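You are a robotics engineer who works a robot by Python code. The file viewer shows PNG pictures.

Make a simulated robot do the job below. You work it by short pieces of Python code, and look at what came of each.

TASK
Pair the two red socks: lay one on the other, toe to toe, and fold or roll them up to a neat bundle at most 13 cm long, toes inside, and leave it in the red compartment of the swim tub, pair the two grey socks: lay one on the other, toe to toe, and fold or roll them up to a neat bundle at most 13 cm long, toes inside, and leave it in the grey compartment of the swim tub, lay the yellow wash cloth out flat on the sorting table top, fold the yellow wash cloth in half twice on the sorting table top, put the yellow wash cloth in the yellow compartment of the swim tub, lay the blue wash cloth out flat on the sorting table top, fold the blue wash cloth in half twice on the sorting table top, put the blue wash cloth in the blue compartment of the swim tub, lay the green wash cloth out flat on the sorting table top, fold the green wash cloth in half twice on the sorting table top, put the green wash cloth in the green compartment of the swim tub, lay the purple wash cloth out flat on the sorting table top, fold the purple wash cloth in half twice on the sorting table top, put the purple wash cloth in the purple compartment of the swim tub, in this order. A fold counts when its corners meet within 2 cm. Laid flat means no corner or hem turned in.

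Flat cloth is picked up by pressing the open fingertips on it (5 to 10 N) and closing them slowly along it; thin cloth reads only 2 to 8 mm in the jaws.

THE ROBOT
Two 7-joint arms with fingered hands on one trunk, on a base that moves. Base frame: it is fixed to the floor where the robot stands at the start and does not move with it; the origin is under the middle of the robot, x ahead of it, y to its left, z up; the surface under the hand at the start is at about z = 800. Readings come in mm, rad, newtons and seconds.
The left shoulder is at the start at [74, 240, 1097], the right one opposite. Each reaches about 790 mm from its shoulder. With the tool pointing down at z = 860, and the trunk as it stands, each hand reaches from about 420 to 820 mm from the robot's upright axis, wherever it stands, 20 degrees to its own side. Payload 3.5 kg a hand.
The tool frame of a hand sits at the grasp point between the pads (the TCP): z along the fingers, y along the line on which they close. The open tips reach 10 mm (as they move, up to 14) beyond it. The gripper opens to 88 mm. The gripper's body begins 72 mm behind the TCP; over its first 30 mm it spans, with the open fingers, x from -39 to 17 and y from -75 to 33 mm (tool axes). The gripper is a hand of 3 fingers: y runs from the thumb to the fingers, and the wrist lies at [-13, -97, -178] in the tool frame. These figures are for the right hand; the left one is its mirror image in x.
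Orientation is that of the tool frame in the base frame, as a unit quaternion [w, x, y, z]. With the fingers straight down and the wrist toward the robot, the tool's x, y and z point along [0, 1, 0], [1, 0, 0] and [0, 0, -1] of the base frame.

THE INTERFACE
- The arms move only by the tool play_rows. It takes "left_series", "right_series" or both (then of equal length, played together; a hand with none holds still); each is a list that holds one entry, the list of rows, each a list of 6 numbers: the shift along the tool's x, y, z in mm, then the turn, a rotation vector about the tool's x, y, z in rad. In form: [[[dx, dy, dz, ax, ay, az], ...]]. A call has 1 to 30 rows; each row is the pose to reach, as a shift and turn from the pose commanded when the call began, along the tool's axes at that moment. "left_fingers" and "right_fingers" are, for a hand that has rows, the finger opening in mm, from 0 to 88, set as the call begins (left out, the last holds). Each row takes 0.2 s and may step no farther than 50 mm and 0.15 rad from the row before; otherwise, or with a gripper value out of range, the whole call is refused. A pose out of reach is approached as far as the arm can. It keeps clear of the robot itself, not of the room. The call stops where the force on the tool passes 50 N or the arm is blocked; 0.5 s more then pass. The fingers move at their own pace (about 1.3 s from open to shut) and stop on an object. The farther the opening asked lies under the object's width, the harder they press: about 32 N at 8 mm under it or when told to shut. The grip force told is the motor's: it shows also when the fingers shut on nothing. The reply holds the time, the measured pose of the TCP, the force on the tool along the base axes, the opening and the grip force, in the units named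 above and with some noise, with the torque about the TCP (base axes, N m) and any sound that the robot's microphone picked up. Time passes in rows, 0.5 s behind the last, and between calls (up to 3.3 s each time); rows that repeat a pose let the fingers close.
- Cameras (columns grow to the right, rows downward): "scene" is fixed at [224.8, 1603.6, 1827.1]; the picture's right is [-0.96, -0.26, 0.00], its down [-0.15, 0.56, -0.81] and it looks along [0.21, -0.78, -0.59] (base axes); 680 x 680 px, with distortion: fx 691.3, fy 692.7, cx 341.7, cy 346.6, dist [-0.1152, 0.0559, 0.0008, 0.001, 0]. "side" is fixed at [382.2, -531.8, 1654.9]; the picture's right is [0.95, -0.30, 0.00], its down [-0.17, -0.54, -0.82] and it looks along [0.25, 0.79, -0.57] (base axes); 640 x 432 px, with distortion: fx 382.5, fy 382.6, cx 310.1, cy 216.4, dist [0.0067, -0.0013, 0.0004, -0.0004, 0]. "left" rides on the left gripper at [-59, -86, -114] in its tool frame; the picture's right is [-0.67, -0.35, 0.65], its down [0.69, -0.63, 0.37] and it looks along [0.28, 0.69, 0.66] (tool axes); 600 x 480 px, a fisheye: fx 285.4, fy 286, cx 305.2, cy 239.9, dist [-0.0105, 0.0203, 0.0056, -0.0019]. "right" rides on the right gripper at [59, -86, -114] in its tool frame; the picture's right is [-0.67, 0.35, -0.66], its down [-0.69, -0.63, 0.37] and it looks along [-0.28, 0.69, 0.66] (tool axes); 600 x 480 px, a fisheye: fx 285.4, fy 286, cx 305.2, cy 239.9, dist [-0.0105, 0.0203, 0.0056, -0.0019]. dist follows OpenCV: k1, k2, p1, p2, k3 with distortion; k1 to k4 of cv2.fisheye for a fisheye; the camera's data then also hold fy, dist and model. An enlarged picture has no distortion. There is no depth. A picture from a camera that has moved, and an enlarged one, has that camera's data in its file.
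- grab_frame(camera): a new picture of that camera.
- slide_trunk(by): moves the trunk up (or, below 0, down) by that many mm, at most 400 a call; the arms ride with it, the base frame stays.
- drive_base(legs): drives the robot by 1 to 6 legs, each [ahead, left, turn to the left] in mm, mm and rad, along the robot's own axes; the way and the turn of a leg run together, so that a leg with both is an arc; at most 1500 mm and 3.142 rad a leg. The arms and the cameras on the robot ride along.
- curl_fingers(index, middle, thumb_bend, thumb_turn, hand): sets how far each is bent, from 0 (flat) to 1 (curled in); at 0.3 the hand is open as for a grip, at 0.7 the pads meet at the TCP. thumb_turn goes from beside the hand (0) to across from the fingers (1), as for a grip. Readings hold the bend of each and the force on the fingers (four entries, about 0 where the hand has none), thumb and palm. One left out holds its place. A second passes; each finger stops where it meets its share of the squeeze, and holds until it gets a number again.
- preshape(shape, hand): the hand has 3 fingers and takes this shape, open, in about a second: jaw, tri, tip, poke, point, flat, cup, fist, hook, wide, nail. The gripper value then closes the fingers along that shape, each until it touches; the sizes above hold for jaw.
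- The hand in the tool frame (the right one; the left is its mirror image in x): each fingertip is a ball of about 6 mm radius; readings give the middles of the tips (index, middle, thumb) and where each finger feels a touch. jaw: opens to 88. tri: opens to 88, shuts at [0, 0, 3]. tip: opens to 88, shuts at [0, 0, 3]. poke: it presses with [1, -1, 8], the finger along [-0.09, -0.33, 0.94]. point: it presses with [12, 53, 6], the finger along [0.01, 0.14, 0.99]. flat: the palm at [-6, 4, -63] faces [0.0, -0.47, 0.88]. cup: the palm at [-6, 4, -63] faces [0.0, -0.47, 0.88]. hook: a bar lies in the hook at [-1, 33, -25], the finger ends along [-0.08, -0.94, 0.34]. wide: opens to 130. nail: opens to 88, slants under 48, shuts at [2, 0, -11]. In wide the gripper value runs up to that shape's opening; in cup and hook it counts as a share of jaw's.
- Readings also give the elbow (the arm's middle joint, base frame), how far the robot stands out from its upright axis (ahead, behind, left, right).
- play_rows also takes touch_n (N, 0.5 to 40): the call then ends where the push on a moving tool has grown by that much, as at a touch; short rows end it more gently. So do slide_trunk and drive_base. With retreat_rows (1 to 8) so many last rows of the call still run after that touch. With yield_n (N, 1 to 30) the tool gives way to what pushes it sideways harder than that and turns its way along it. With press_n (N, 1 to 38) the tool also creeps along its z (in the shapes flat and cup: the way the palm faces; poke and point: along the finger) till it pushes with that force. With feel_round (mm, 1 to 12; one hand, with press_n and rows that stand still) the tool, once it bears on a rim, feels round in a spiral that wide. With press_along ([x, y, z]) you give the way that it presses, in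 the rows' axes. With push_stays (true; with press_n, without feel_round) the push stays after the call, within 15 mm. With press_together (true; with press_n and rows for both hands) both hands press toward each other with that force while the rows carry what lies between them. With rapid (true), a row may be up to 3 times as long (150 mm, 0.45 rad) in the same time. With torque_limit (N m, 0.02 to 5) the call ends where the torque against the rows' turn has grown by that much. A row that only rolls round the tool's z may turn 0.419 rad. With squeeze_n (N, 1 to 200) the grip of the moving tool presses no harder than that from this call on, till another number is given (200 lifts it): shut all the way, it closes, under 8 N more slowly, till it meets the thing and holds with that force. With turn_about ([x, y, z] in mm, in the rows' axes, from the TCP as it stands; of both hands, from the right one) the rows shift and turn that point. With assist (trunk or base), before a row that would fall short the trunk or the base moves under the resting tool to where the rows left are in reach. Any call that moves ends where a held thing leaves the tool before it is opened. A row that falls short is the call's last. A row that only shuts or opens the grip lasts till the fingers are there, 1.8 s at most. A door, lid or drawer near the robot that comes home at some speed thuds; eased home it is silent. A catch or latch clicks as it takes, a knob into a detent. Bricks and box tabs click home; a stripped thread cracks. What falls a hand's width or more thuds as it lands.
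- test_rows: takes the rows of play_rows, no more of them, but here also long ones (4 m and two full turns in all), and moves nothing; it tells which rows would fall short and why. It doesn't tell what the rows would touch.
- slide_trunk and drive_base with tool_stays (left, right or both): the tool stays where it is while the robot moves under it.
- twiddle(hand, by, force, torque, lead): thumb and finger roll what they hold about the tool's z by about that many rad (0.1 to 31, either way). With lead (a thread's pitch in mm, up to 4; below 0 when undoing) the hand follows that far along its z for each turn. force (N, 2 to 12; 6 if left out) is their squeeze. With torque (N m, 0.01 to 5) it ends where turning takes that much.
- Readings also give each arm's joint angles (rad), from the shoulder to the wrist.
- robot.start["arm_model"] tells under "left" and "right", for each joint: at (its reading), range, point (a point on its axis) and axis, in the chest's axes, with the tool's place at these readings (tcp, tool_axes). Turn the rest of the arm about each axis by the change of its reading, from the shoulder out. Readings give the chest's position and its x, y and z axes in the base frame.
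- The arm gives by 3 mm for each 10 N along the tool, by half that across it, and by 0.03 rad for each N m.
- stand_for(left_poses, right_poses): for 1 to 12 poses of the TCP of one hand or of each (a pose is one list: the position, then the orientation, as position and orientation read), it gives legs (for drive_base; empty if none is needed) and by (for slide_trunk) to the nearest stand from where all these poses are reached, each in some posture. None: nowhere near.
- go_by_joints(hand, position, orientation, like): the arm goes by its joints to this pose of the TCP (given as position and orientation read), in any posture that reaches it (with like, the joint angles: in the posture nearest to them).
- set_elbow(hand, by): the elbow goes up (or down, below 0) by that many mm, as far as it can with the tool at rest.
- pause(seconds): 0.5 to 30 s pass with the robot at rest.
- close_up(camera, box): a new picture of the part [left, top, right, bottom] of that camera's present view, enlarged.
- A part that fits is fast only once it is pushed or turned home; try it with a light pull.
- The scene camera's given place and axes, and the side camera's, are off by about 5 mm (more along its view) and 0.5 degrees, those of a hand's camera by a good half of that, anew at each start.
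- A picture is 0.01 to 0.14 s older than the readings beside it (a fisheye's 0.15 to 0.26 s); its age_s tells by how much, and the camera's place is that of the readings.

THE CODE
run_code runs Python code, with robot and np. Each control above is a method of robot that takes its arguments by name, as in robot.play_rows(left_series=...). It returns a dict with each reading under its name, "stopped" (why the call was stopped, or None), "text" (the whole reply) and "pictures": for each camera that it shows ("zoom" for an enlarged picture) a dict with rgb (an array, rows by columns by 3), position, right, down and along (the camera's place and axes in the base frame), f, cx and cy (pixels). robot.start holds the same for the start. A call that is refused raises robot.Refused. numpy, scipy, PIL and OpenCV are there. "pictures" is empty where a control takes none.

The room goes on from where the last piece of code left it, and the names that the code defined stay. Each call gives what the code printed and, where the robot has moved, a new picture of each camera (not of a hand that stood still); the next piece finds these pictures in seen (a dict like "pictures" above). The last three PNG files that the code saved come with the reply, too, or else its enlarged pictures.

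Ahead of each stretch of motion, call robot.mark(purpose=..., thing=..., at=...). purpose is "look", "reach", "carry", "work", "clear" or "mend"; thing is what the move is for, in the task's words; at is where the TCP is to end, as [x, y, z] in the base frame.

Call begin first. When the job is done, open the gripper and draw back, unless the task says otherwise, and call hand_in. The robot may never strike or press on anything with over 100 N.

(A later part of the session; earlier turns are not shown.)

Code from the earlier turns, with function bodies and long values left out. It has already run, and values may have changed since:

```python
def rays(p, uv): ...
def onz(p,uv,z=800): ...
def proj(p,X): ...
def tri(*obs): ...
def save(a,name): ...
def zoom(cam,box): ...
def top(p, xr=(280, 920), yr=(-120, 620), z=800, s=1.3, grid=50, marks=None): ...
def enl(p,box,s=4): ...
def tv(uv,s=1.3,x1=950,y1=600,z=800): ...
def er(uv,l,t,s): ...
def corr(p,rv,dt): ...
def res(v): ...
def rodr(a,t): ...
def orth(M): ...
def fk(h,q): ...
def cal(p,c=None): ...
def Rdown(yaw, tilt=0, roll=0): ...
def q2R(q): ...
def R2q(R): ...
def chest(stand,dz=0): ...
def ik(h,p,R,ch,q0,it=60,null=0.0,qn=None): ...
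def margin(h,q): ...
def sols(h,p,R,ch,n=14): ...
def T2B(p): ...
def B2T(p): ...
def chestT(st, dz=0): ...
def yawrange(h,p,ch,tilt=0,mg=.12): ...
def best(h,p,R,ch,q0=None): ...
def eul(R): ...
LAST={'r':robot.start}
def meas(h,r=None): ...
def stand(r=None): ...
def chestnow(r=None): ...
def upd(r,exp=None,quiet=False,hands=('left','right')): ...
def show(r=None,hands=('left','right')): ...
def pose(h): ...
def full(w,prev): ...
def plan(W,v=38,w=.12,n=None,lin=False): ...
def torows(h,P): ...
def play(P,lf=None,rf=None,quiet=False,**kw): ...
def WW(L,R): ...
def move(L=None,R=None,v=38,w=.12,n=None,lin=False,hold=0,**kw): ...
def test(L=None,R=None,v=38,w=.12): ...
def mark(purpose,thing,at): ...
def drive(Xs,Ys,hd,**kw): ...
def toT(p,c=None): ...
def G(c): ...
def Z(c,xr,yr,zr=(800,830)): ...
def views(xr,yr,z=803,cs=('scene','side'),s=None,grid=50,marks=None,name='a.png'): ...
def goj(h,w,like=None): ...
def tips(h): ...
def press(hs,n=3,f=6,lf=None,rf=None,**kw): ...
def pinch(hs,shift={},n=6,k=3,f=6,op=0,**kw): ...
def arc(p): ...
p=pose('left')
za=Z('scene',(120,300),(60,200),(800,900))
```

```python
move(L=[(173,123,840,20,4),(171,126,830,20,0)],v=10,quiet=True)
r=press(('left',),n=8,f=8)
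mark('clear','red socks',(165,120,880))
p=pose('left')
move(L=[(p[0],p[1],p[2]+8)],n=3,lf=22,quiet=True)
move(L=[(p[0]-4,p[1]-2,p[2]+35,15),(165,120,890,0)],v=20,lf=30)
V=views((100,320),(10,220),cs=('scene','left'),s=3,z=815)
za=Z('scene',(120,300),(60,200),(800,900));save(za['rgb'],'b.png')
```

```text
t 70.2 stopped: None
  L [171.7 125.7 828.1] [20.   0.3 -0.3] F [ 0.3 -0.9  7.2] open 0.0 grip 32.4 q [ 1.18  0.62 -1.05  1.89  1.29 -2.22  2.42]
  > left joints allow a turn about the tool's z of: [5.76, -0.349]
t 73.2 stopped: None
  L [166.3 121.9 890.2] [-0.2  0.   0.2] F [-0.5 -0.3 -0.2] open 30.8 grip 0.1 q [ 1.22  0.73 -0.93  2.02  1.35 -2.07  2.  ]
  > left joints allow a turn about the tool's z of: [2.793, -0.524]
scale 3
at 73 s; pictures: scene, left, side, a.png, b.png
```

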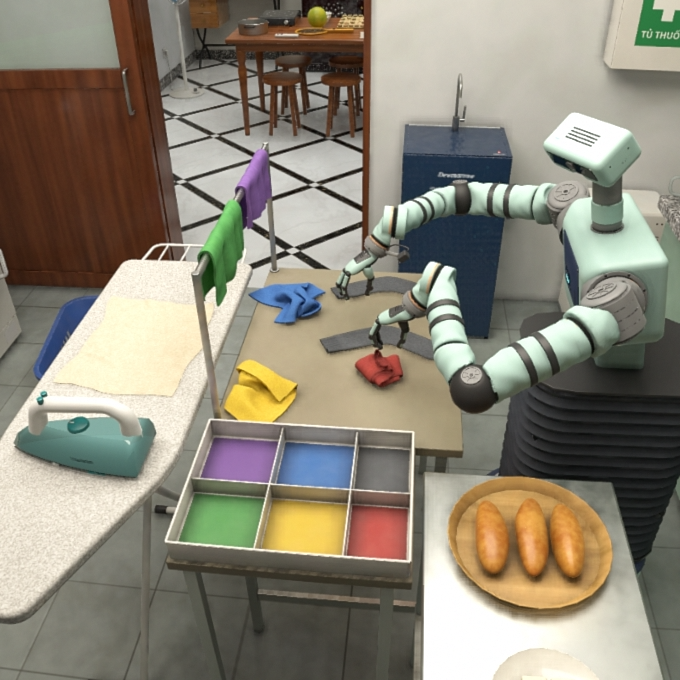

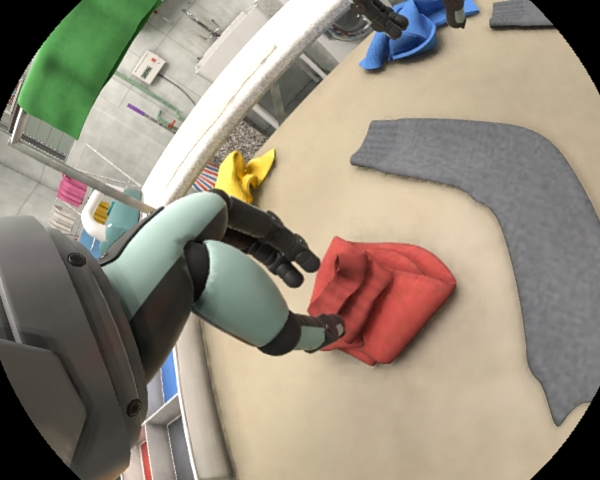

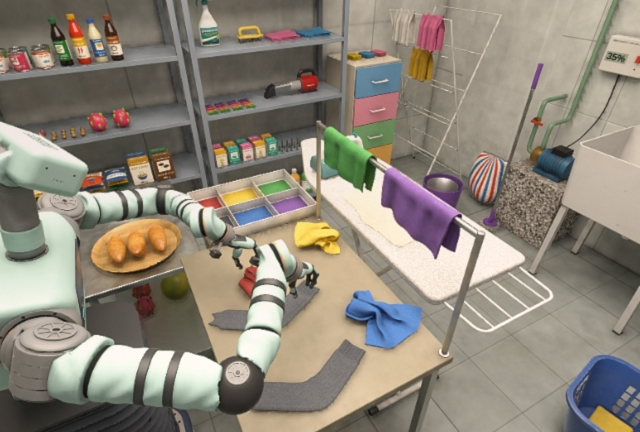

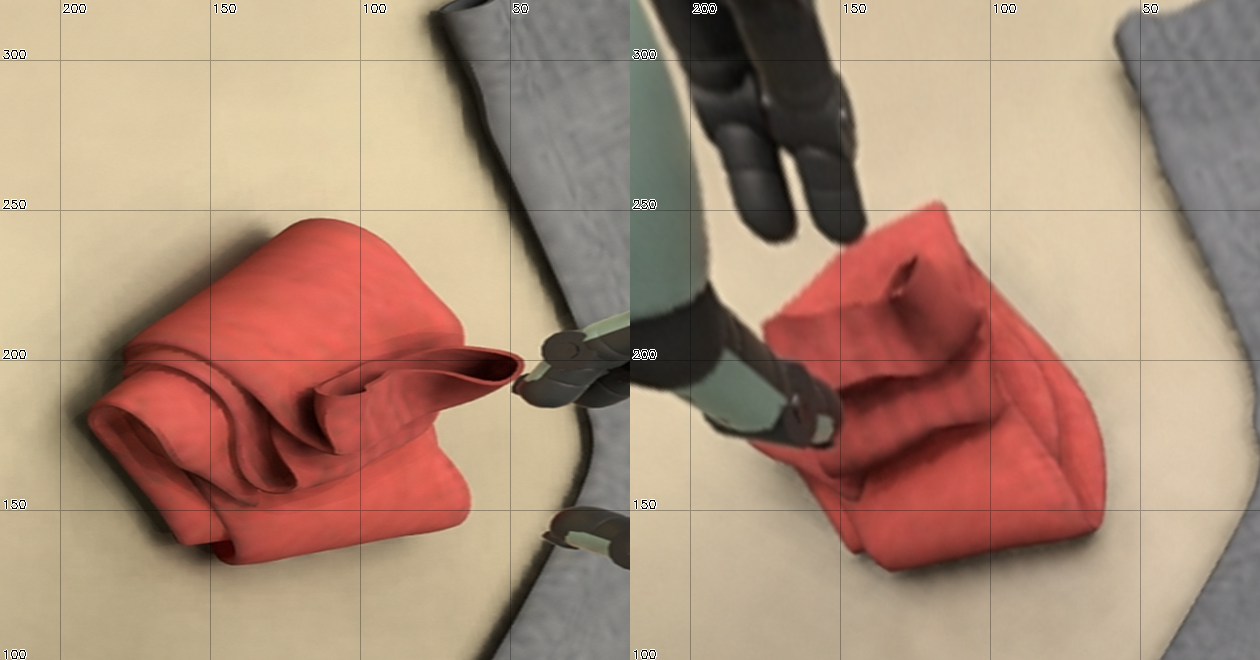

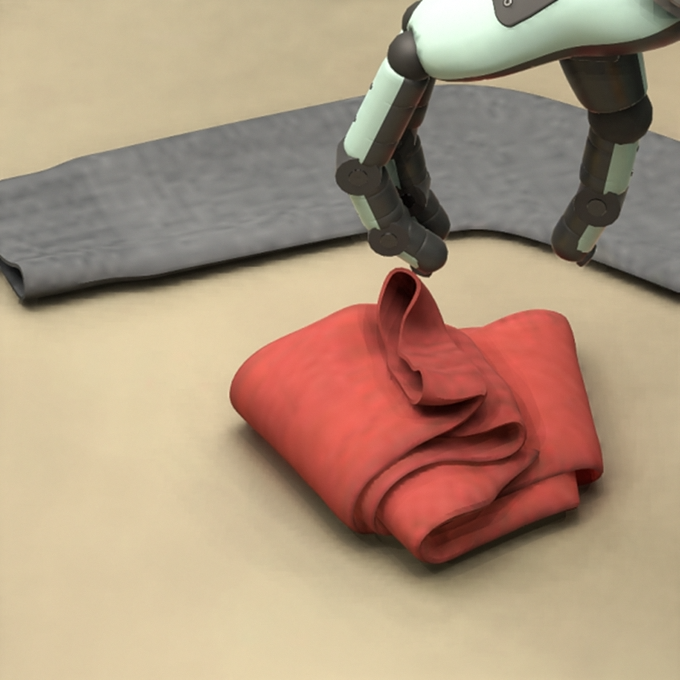

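```python
mark('reach','red sock bundle',(183,127,800))
r=upd(robot.preshape(shape='wide',hand='left'),hands=('left',));print(r['left_fingertips'])
move(L=[(178,125,885,-50),(183,127,865,-88),(183,127,812,-90)],v=22)
print(tips('left'))
V=views((100,320),(10,220),cs=('scene','left'),s=3,z=810,marks=tips('left'))
```

```text
t 74.1 stopped: None
  L [166.6 121.7 890.5] [-0.1  0.   0.2] F [0.  0.  0.1] open 127.1 grip 0.0 q [ 1.22  0.73 -0.93  2.02  1.36 -2.07  2.  ]
[[-4.3, 69.0, -11.5], [8.3, 67.9, -9.7], [1.4, -70.0, -12.0]]
t 78.2 stopped: None
  L [182.7 125.2 810.2] [-90.1  -0.2  -0.2] F [ 0.1 -0.5  0.3] open 129.7 grip 0.0 q [ 1.05  0.67 -0.74  1.48  1.93 -1.5  -0.38]
  > left joints allow a turn about the tool's z of: [3.665, -2.618]
[[177.38  55.34 821.62]
 [192.67  54.42 821.16]
 [182.49 196.32 823.61]]
scale 3
at 78 s; pictures: scene, left, side, a.png
```

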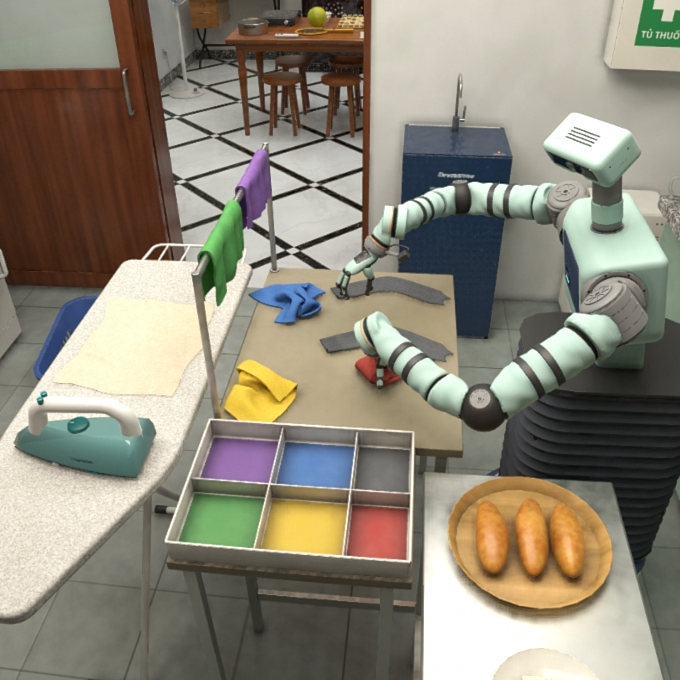

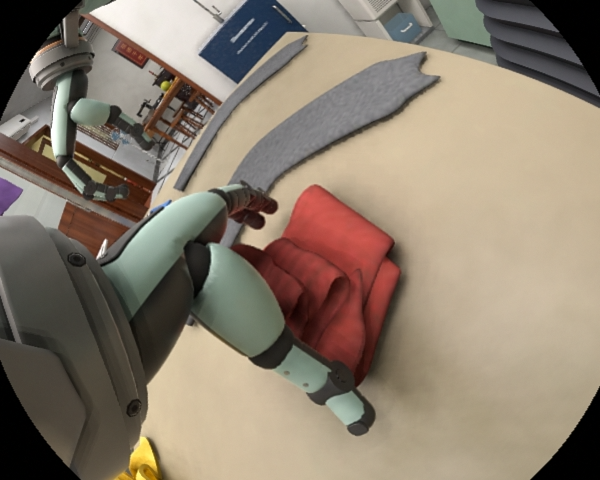

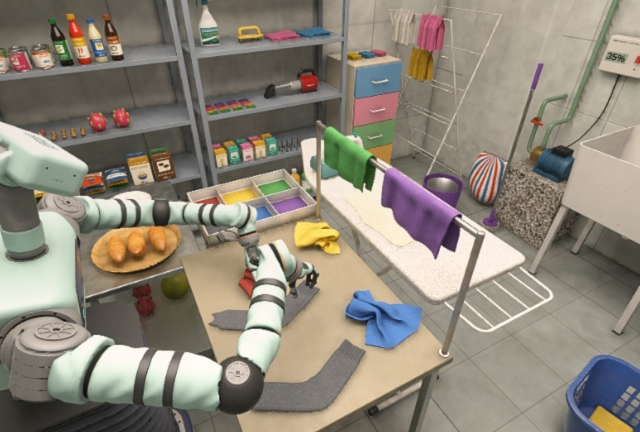

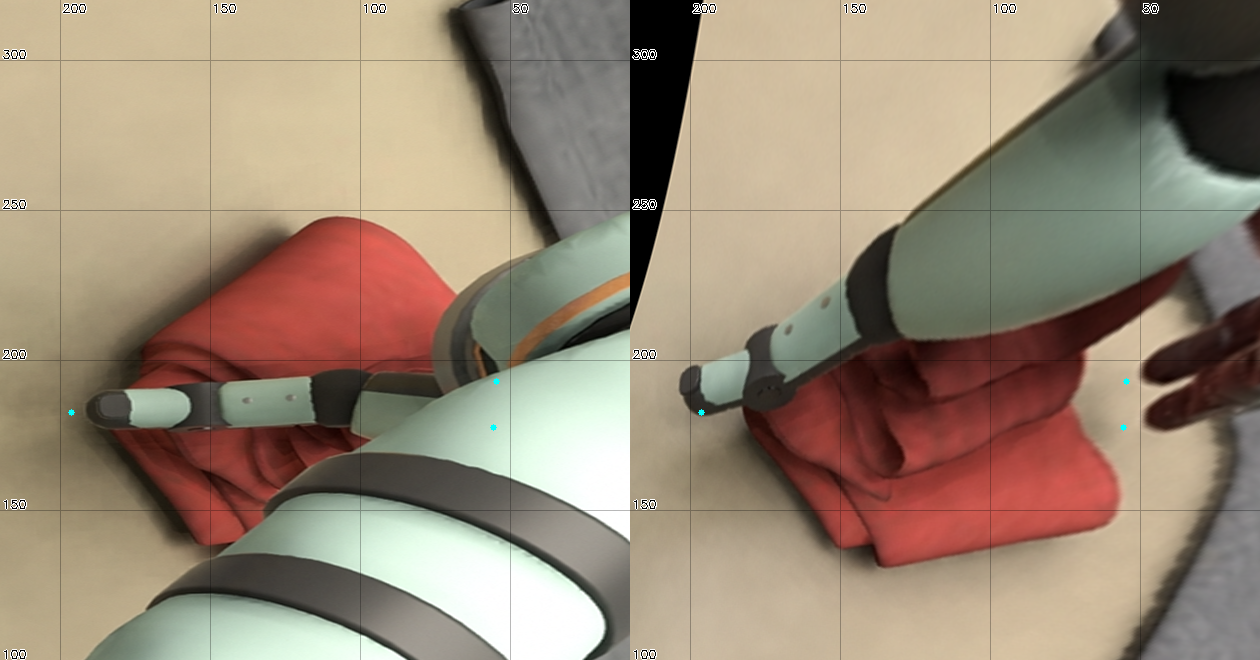

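```python
move(L=[(183,126,799)],n=2,quiet=True)
print(tips('left'))
move(L=[(183,126,807)],n=3,lin=True,lf=104)
print(LAST['r']['left_fingertips'],tips('left'))
r=press(('left',),n=4,f=4)
r=press(('left',),n=6,f=4,lf=52)
print(LAST['r']['left_fingertips'],tips('left'),r['left_finger forces'])
```

```text
[[178.3   56.31 810.22]
 [193.6   55.42 809.76]
 [183.11 197.31 812.21]]
t 80.1 stopped: None
  L [181.9 125.3 810.7] [-90.    0.2  -0. ] F [-0.  -1.3  7.4] open 92.1 grip 13.2 q [ 1.05  0.67 -0.73  1.47  1.94 -1.49 -0.39]
  > left joints allow a turn about the tool's z of: [3.665, -2.793]
[[-4.3, 38.6, 5.0], [9.4, 41.6, 3.4], [-0.2, -32.9, 3.3]] [[177.67  86.69 805.86]
 [191.38  83.71 807.46]
 [181.72 158.2  807.27]]
t 81.5 stopped: None
  L [183.  127.2 811.5] [-90.1   0.5  -0. ] F [0.2 0.1 4.7] open 67.4 grip 0.3 q [ 1.05  0.67 -0.73  1.47  1.94 -1.49 -0.39]
  > left joints allow a turn about the tool's z of: [3.665, -2.793]
t 83.4 stopped: None
  L [182.8 127.1 811.3] [-90.    0.2  -0. ] F [ 0.1 -0.8  4.8] open 15.3 grip 1.2 q [ 1.05  0.67 -0.73  1.47  1.94 -1.49 -0.39]
  > left joints allow a turn about the tool's z of: [3.665, -2.793]
[[-5.2, 8.0, 3.0], [10.1, 12.2, 2.9], [-0.5, -19.2, 2.8]] [[177.56 119.09 808.33]
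 [192.86 114.9  808.45]
 [182.24 146.29 808.42]] [0.0, 0.0, 0.0, 0.0, 0.1, 0.0]
at 83 s; pictures: scene, left, side
```

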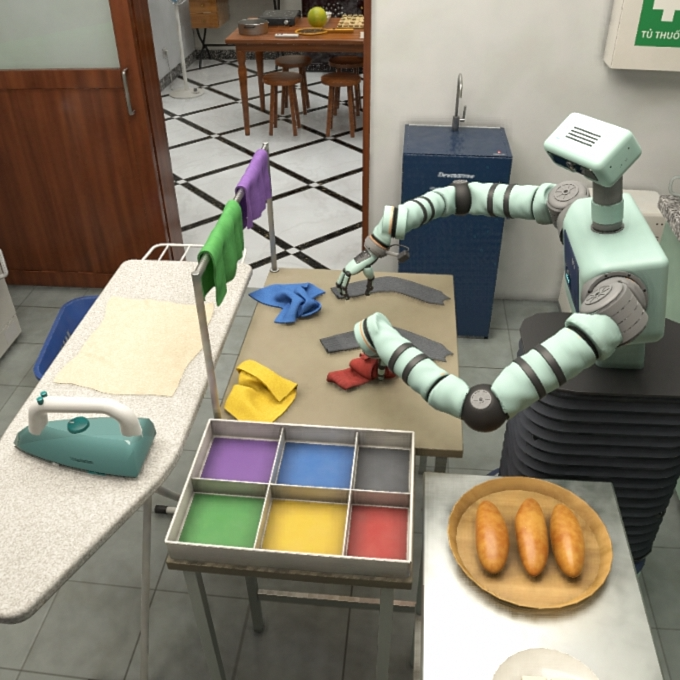

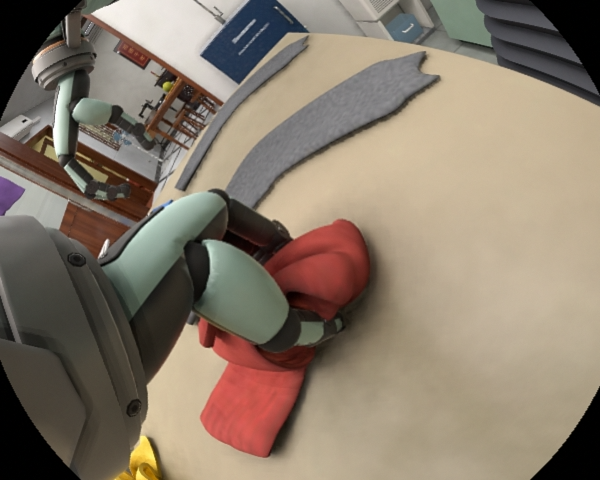

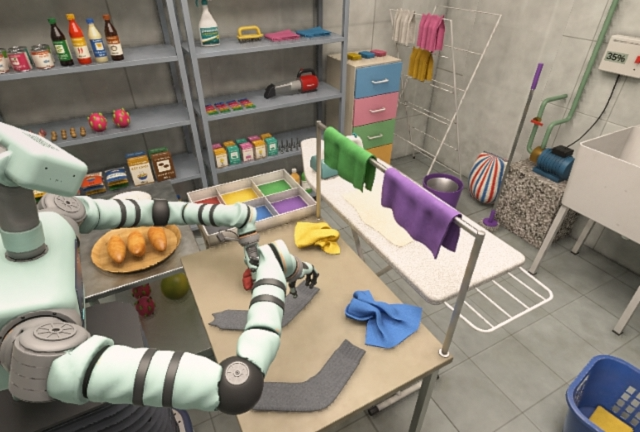

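```python
print(LAST['r']['text'])
V=views((100,340),(10,230),cs=('scene','left','right','side'),s=2.6,z=810)
za=Z('scene',(120,320),(60,200),(800,900));save(za['rgb'],'b.png')
```

```text
time_s: 83.4
left_position: [472.5, 348.5, 811.3]
left_orientation: [0.002, 0.996, 0.084, 0.0]
left_ft_force: [0.2, -0.8, 4.8]
left_mean force: [0.27, -0.34, 3.71]
left_moment: [-0.04, 0.02, 0.0]
left_opening: 15.3
left_finger_force: 1.2
left_shape: wide
left_bend: [0.69, 0.64, 0.59, 1.0]
left_finger forces: [0.0, 0.0, 0.0, 0.0, 0.1, 0.0]
left_fingertips: [[-5.2, 8.0, 3.0], [10.1, 12.2, 2.9], [-0.5, -19.2, 2.8]]
left_joint angles: [1.049, 0.674, -0.735, 1.473, 1.936, -1.494, -0.389]
left_elbow: [221.6, 592.3, 962.9]
right_position: [576.9, 176.1, 905.8]
right_orientation: [-0.002, 0.501, 0.865, 0.0]
right_ft_force: [-0.4, -0.3, -0.3]
right_mean force: [-0.05, 0.0, -0.07]
right_moment: [0.01, 0.01, 0.0]
right_opening: 39.5
right_finger_force: 0.0
right_shape: jaw
right_bend: [0.52, 0.52, 0.52, 1.0]
right_finger forces: [0.1, 0.1, 0.1, 0.0, 0.0, 0.0]
right_fingertips: [[5.3, 25.9, 3.2], [-9.1, 25.2, 3.0], [-0.2, -26.4, 2.9]]
right_joint angles: [1.339, 0.857, -0.972, 1.67, 1.381, -1.421, 1.138]
right_elbow: [365.5, -138.0, 1051.5]
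left joints allow a turn about the tool's z of: [3.665, -2.793]
trunk travel left (down, up): [-184.0, 271.0]
robot x, y, heading: [-38.2, 184.3, 0.161]
stands out: [665.0, 247.0, 440.0, 453.0]
chest position: [-7.8, 186.7, 1105.0]
chest axes: [[0.9675, 0.1593, -0.1963], [-0.1624, 0.9867, 0.0002], [0.1937, 0.0317, 0.9805]]
scale 2.6
at 83 s; pictures: a.png, b.png
```

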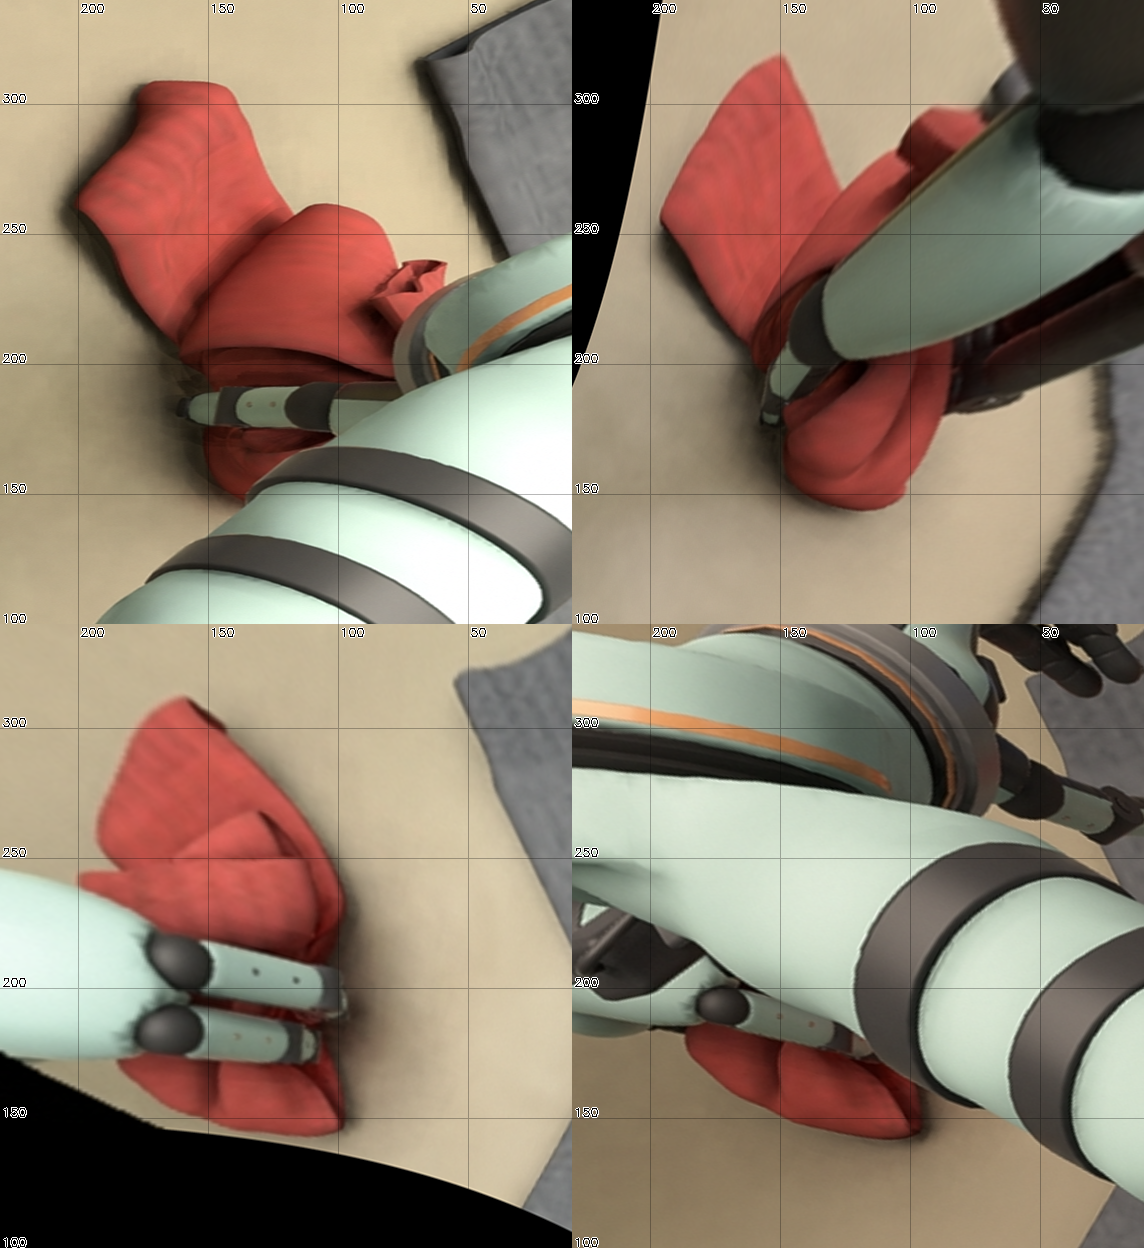

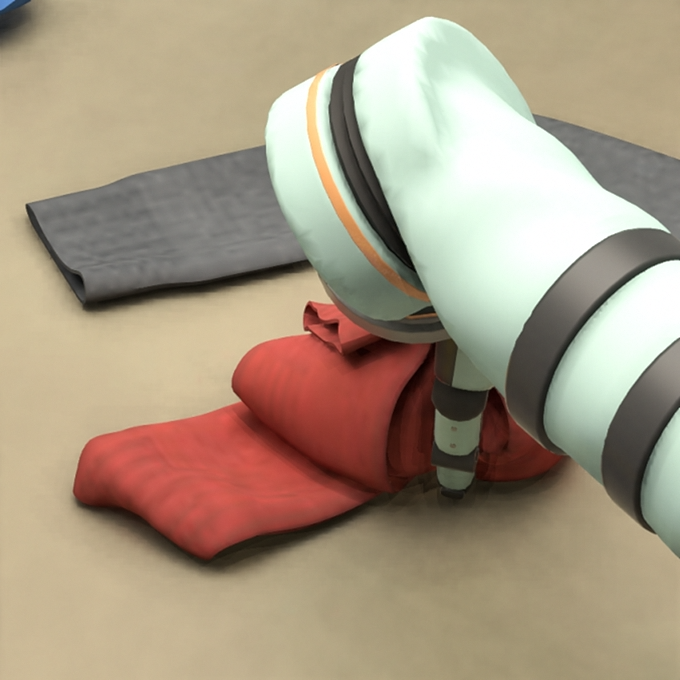

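```python
mark('mend','red sock bundle, outer cuff fell open',(285,165,860))
move(L=[(183,127,813)],n=2,quiet=True)
r=upd(robot.preshape(shape='jaw',hand='left'),hands=('left',))
move(L=[(183,127,850,-90),(190,130,885,-70),(250,150,885,10),(270,158,870,30)],v=30)
V=views((100,340),(10,230),cs=('scene','left','right','side'),s=2.6,z=810)
za=Z('scene',(120,320),(60,200),(800,900));save(za['rgb'],'b.png')
```

```text
t 85.1 stopped: None
  L [183.6 127.5 812.9] [-90.    0.1  -0. ] F [ 0.9 -0.1  0.1] open 84.7 grip 0.0 q [ 1.05  0.68 -0.73  1.48  1.94 -1.5  -0.38]
t 90.1 stopped: None
  L [269.2 158.  868.7] [30.  -0.1 -0.2] F [0.2 0.1 0.2] open 80.7 grip 0.1 q [ 1.32  0.59 -0.95  1.5   1.3  -2.12  2.23]
  > left joints allow a turn about the tool's z of: [2.443, -0.524]
scale 2.6
at 93 s; pictures: scene, left, side, a.png, b.png
```

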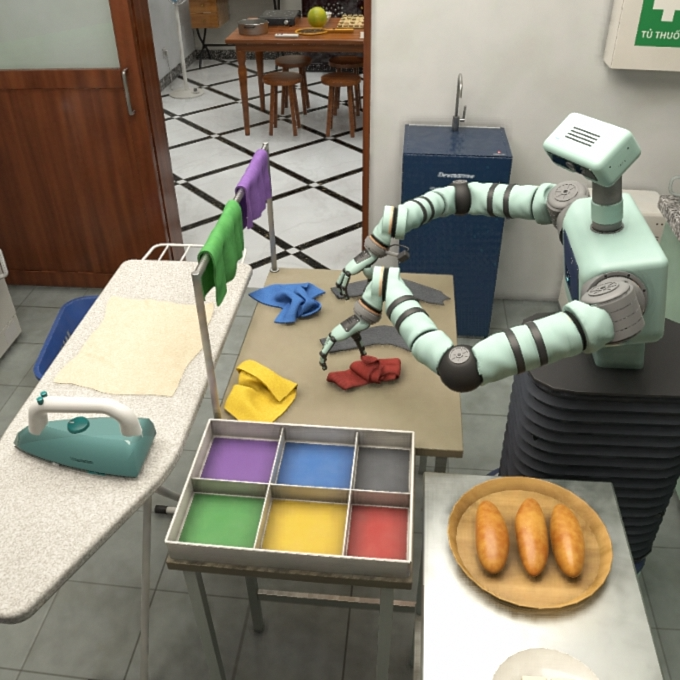

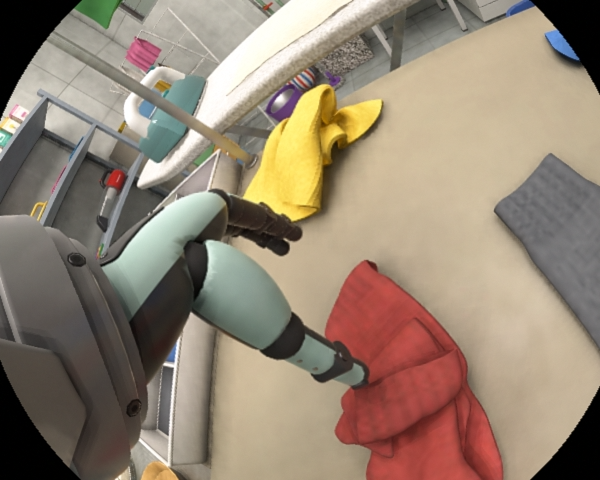

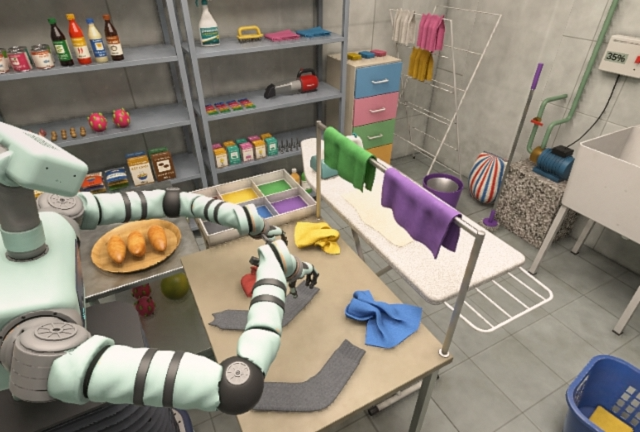

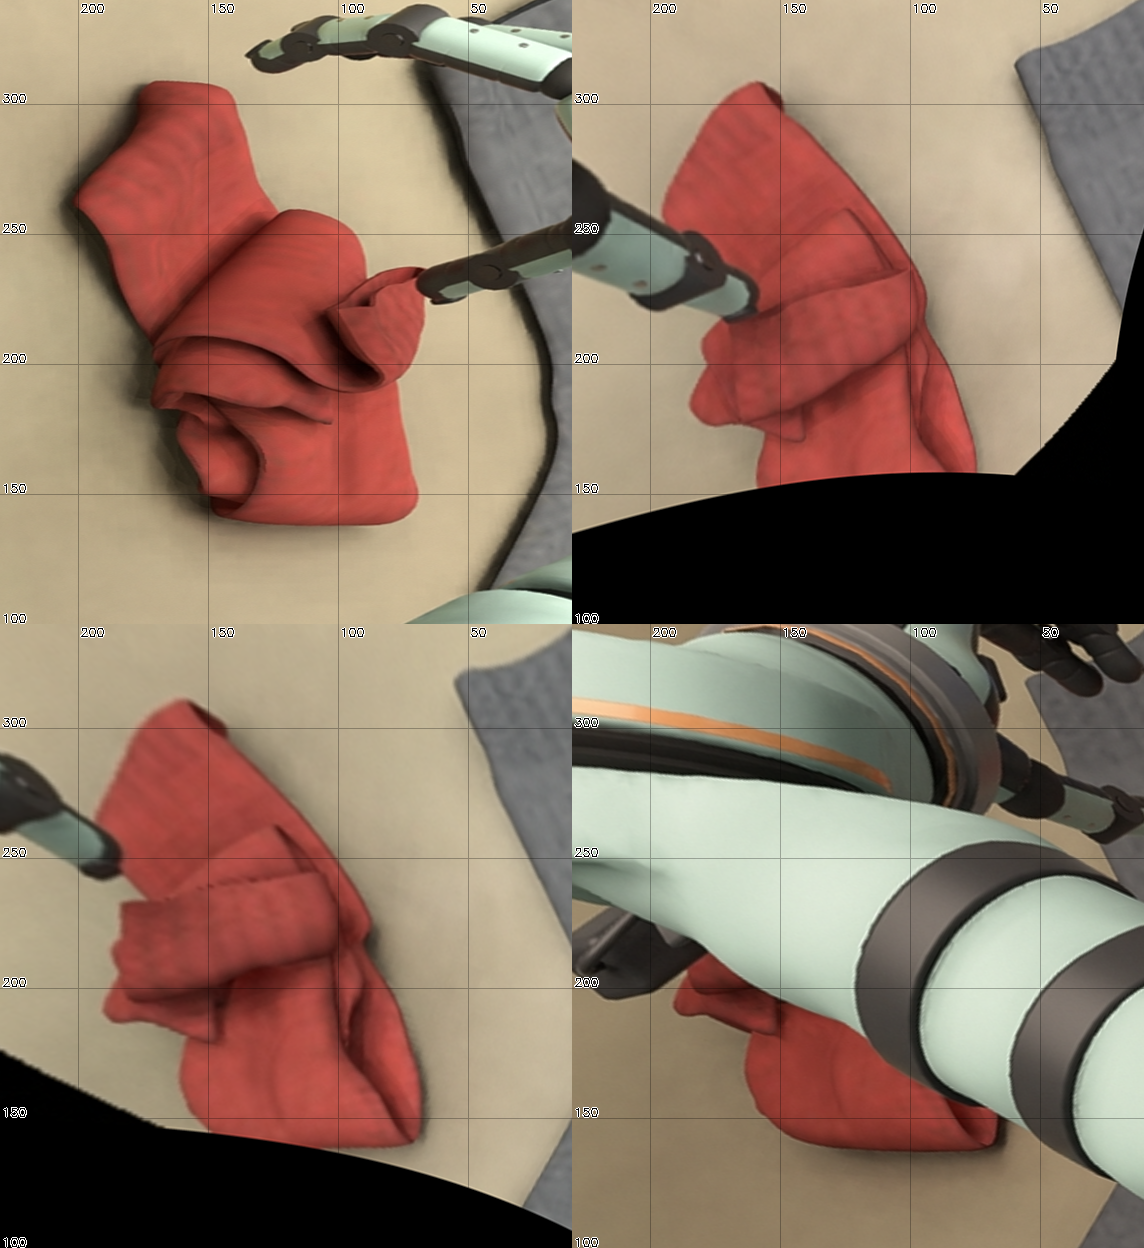

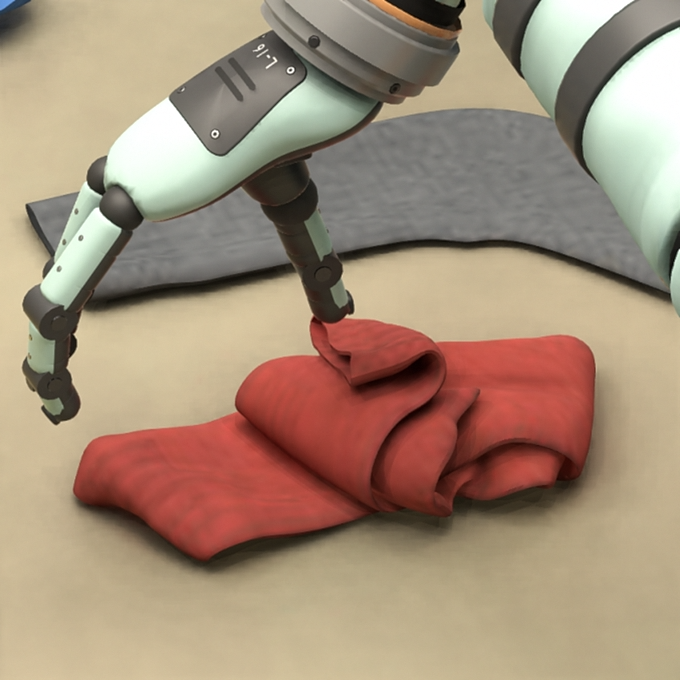

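```python
mark('mend','red sock bundle, heel end',(148,112,815))
L=[(255,152,885,25,0),(190,125,890,8,4),(150,112,860,0,8),(147,111,824,0,10)]
test(L=L)
move(L=L,lf=28,v=26)
r=press(('left',),n=6,f=7)
print(tips('left'))
za=Z('scene',(100,300),(60,200),(800,900))
```

```text
8 rows: every row is in reach
left fingertips at the last pose, as now bent (base frame): [[489.0, 330.0, 829.0], [488.0, 344.0, 828.0], [392.0, 319.0, 812.0]]
t 96.9 stopped: None
  L [149.4 109.4 822.2] [-0.1  9.7  0.1] F [-0.6  0.6 -0.6] open 29.0 grip 0.0 q [ 1.07  0.68 -1.1   2.08  0.91 -1.96  2.07]
  > left joints allow a turn about the tool's z of: [5.411, -1.047]
t 98.6 stopped: None
  L [149.5 109.9 814.1] [0.  9.9 0.1] F [-1.1  0.2  7. ] open 27.6 grip 0.0 q [ 1.07  0.68 -1.12  2.05  0.87 -1.93  2.06]
  > left joints allow a turn about the tool's z of: [1.222, -0.698]
[[169.37 104.71 813.18]
 [169.77 119.81 814.99]
 [128.9  109.91 808.38]]
at 99 s; pictures: scene, left, side, 132_zoom.png
```

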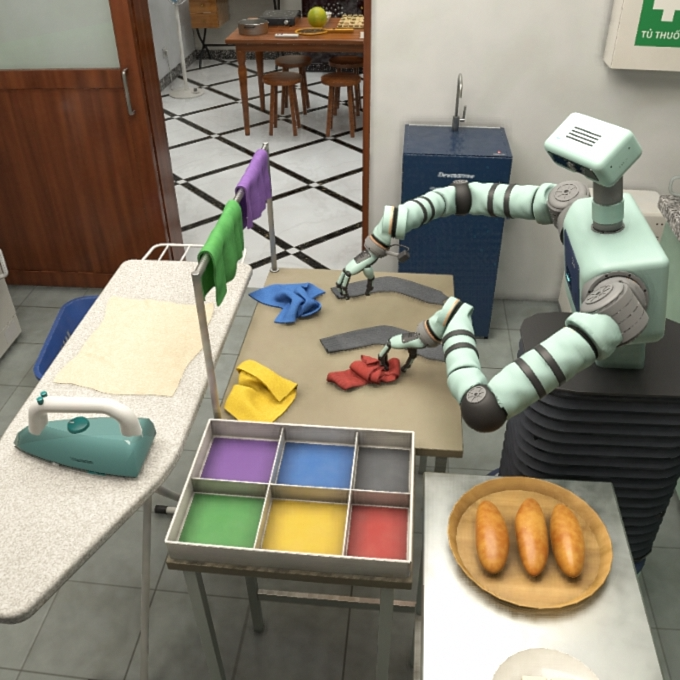

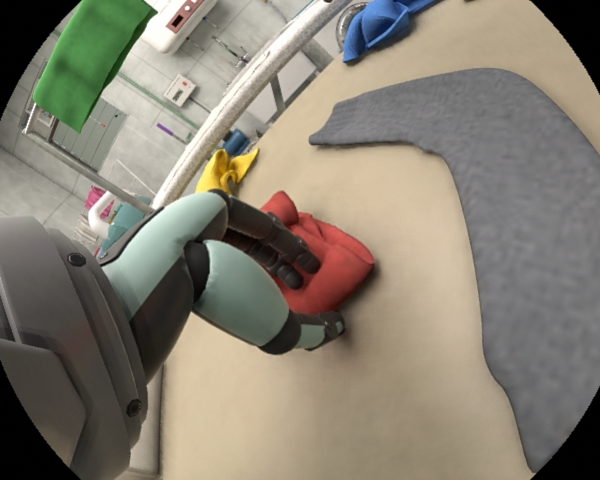

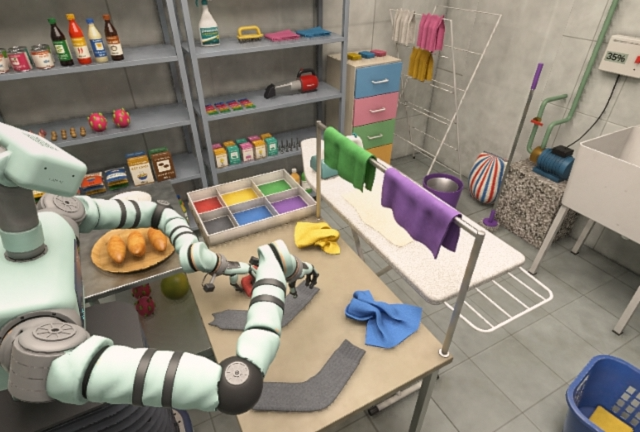

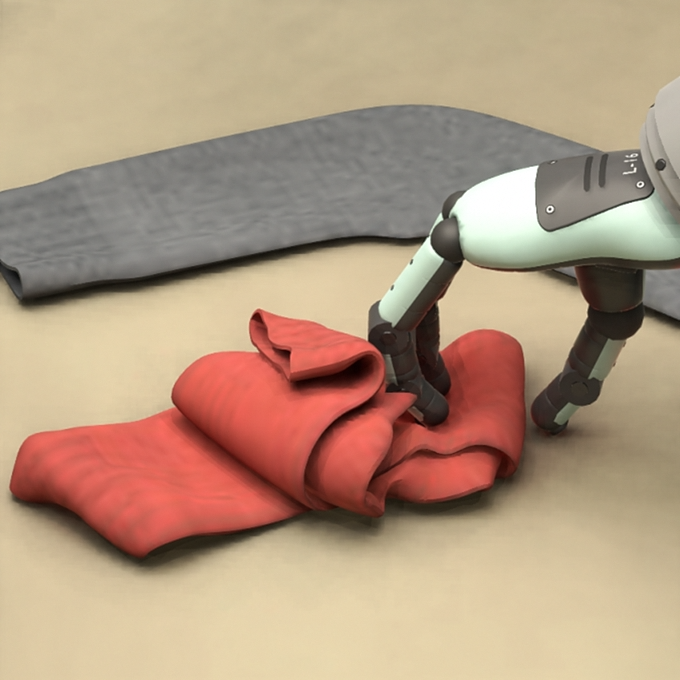

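```python
r=pinch(('left',),{'left':6},n=6,k=2,f=7)
move(L=[(160,112,840,2,8),(185,122,875,10,3),(218,140,888,20,0)],v=15)
za=Z('scene',(100,300),(60,200),(800,900))
```

```text
t 100.4 stopped: None
  L [157.3 108.6 816.2] [-0.2 10.   0.1] F [0.5 0.  7.5] open 0.3 grip 32.4 q [ 1.07  0.68 -1.11  2.04  0.87 -1.91  2.04]
  > left joints allow a turn about the tool's z of: [1.222, -1.047]
t 102.9 stopped: None
  L [218.4 140.  886.3] [20.  -0.1  0.1] F [-0.7  0.6 -0.4] open 0.3 grip 32.0 q [ 1.26  0.63 -0.9   1.77  1.39 -2.25  2.26]
  > left joints allow a turn about the tool's z of: [3.142, -0.524]
at 103 s; pictures: scene, left, side, 136_zoom.png
```

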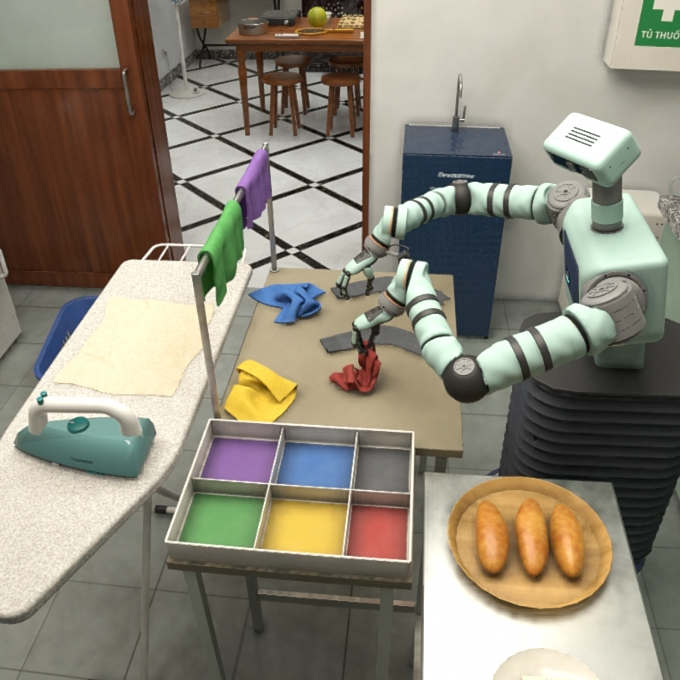

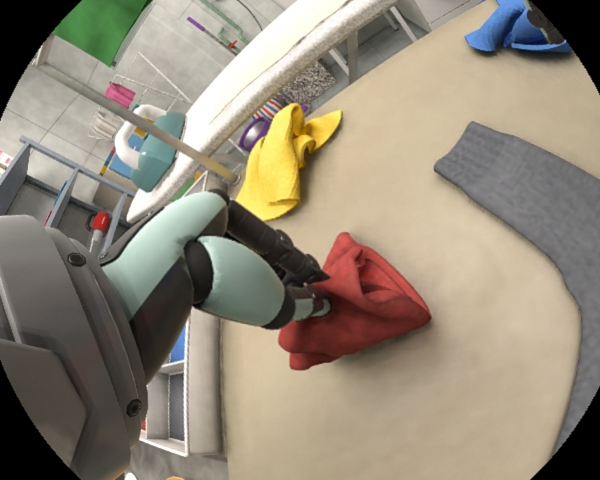

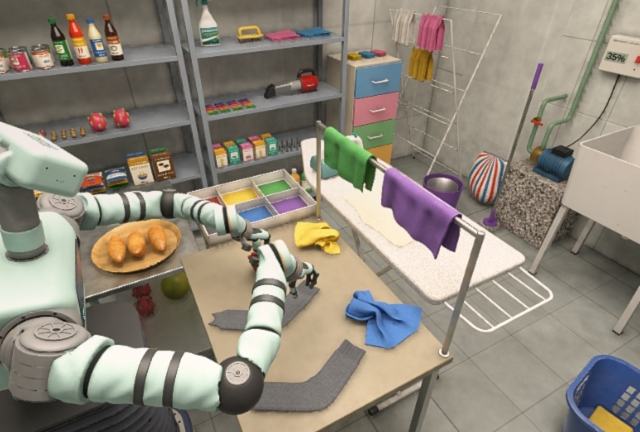

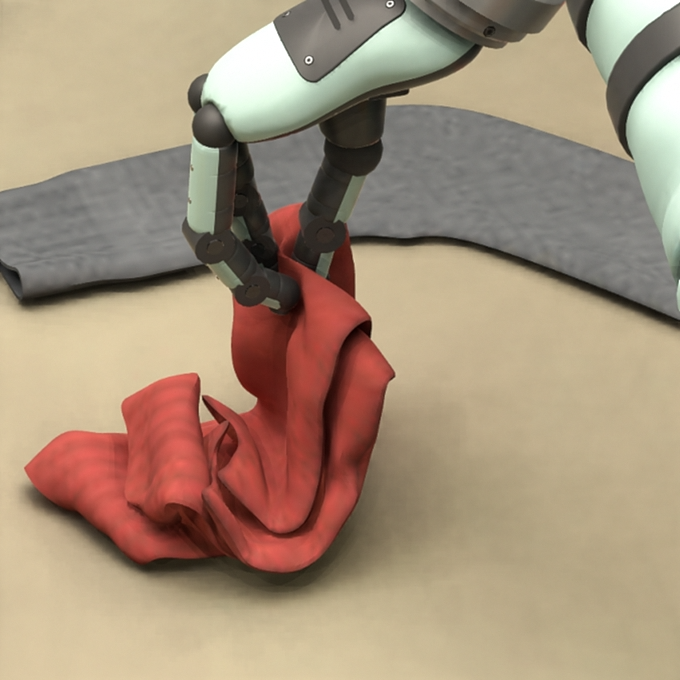

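```python
move(L=[(248,162,881,30,-5),(268,177,862,34,-10),(278,184,840,35,-14)],v=13)
V=views((150,360),(60,260),cs=('scene','left','right'),s=2.8,z=815)
za=Z('scene',(170,330),(80,230),(800,900));save(za['rgb'],'b.png')
```

```text
t 105.2 stopped: None
  L [275.9 185.8 836.7] [ 34.9 -14.1  -0. ] F [0.8 0.6 1.1] open 0.3 grip 32.2 q [ 1.26  0.56 -0.82  1.29  1.4  -2.05  2.08]
  > left joints allow a turn about the tool's z of: [2.094, -0.873]
scale 2.8
at 105 s; pictures: scene, left, side, a.png, b.png
```

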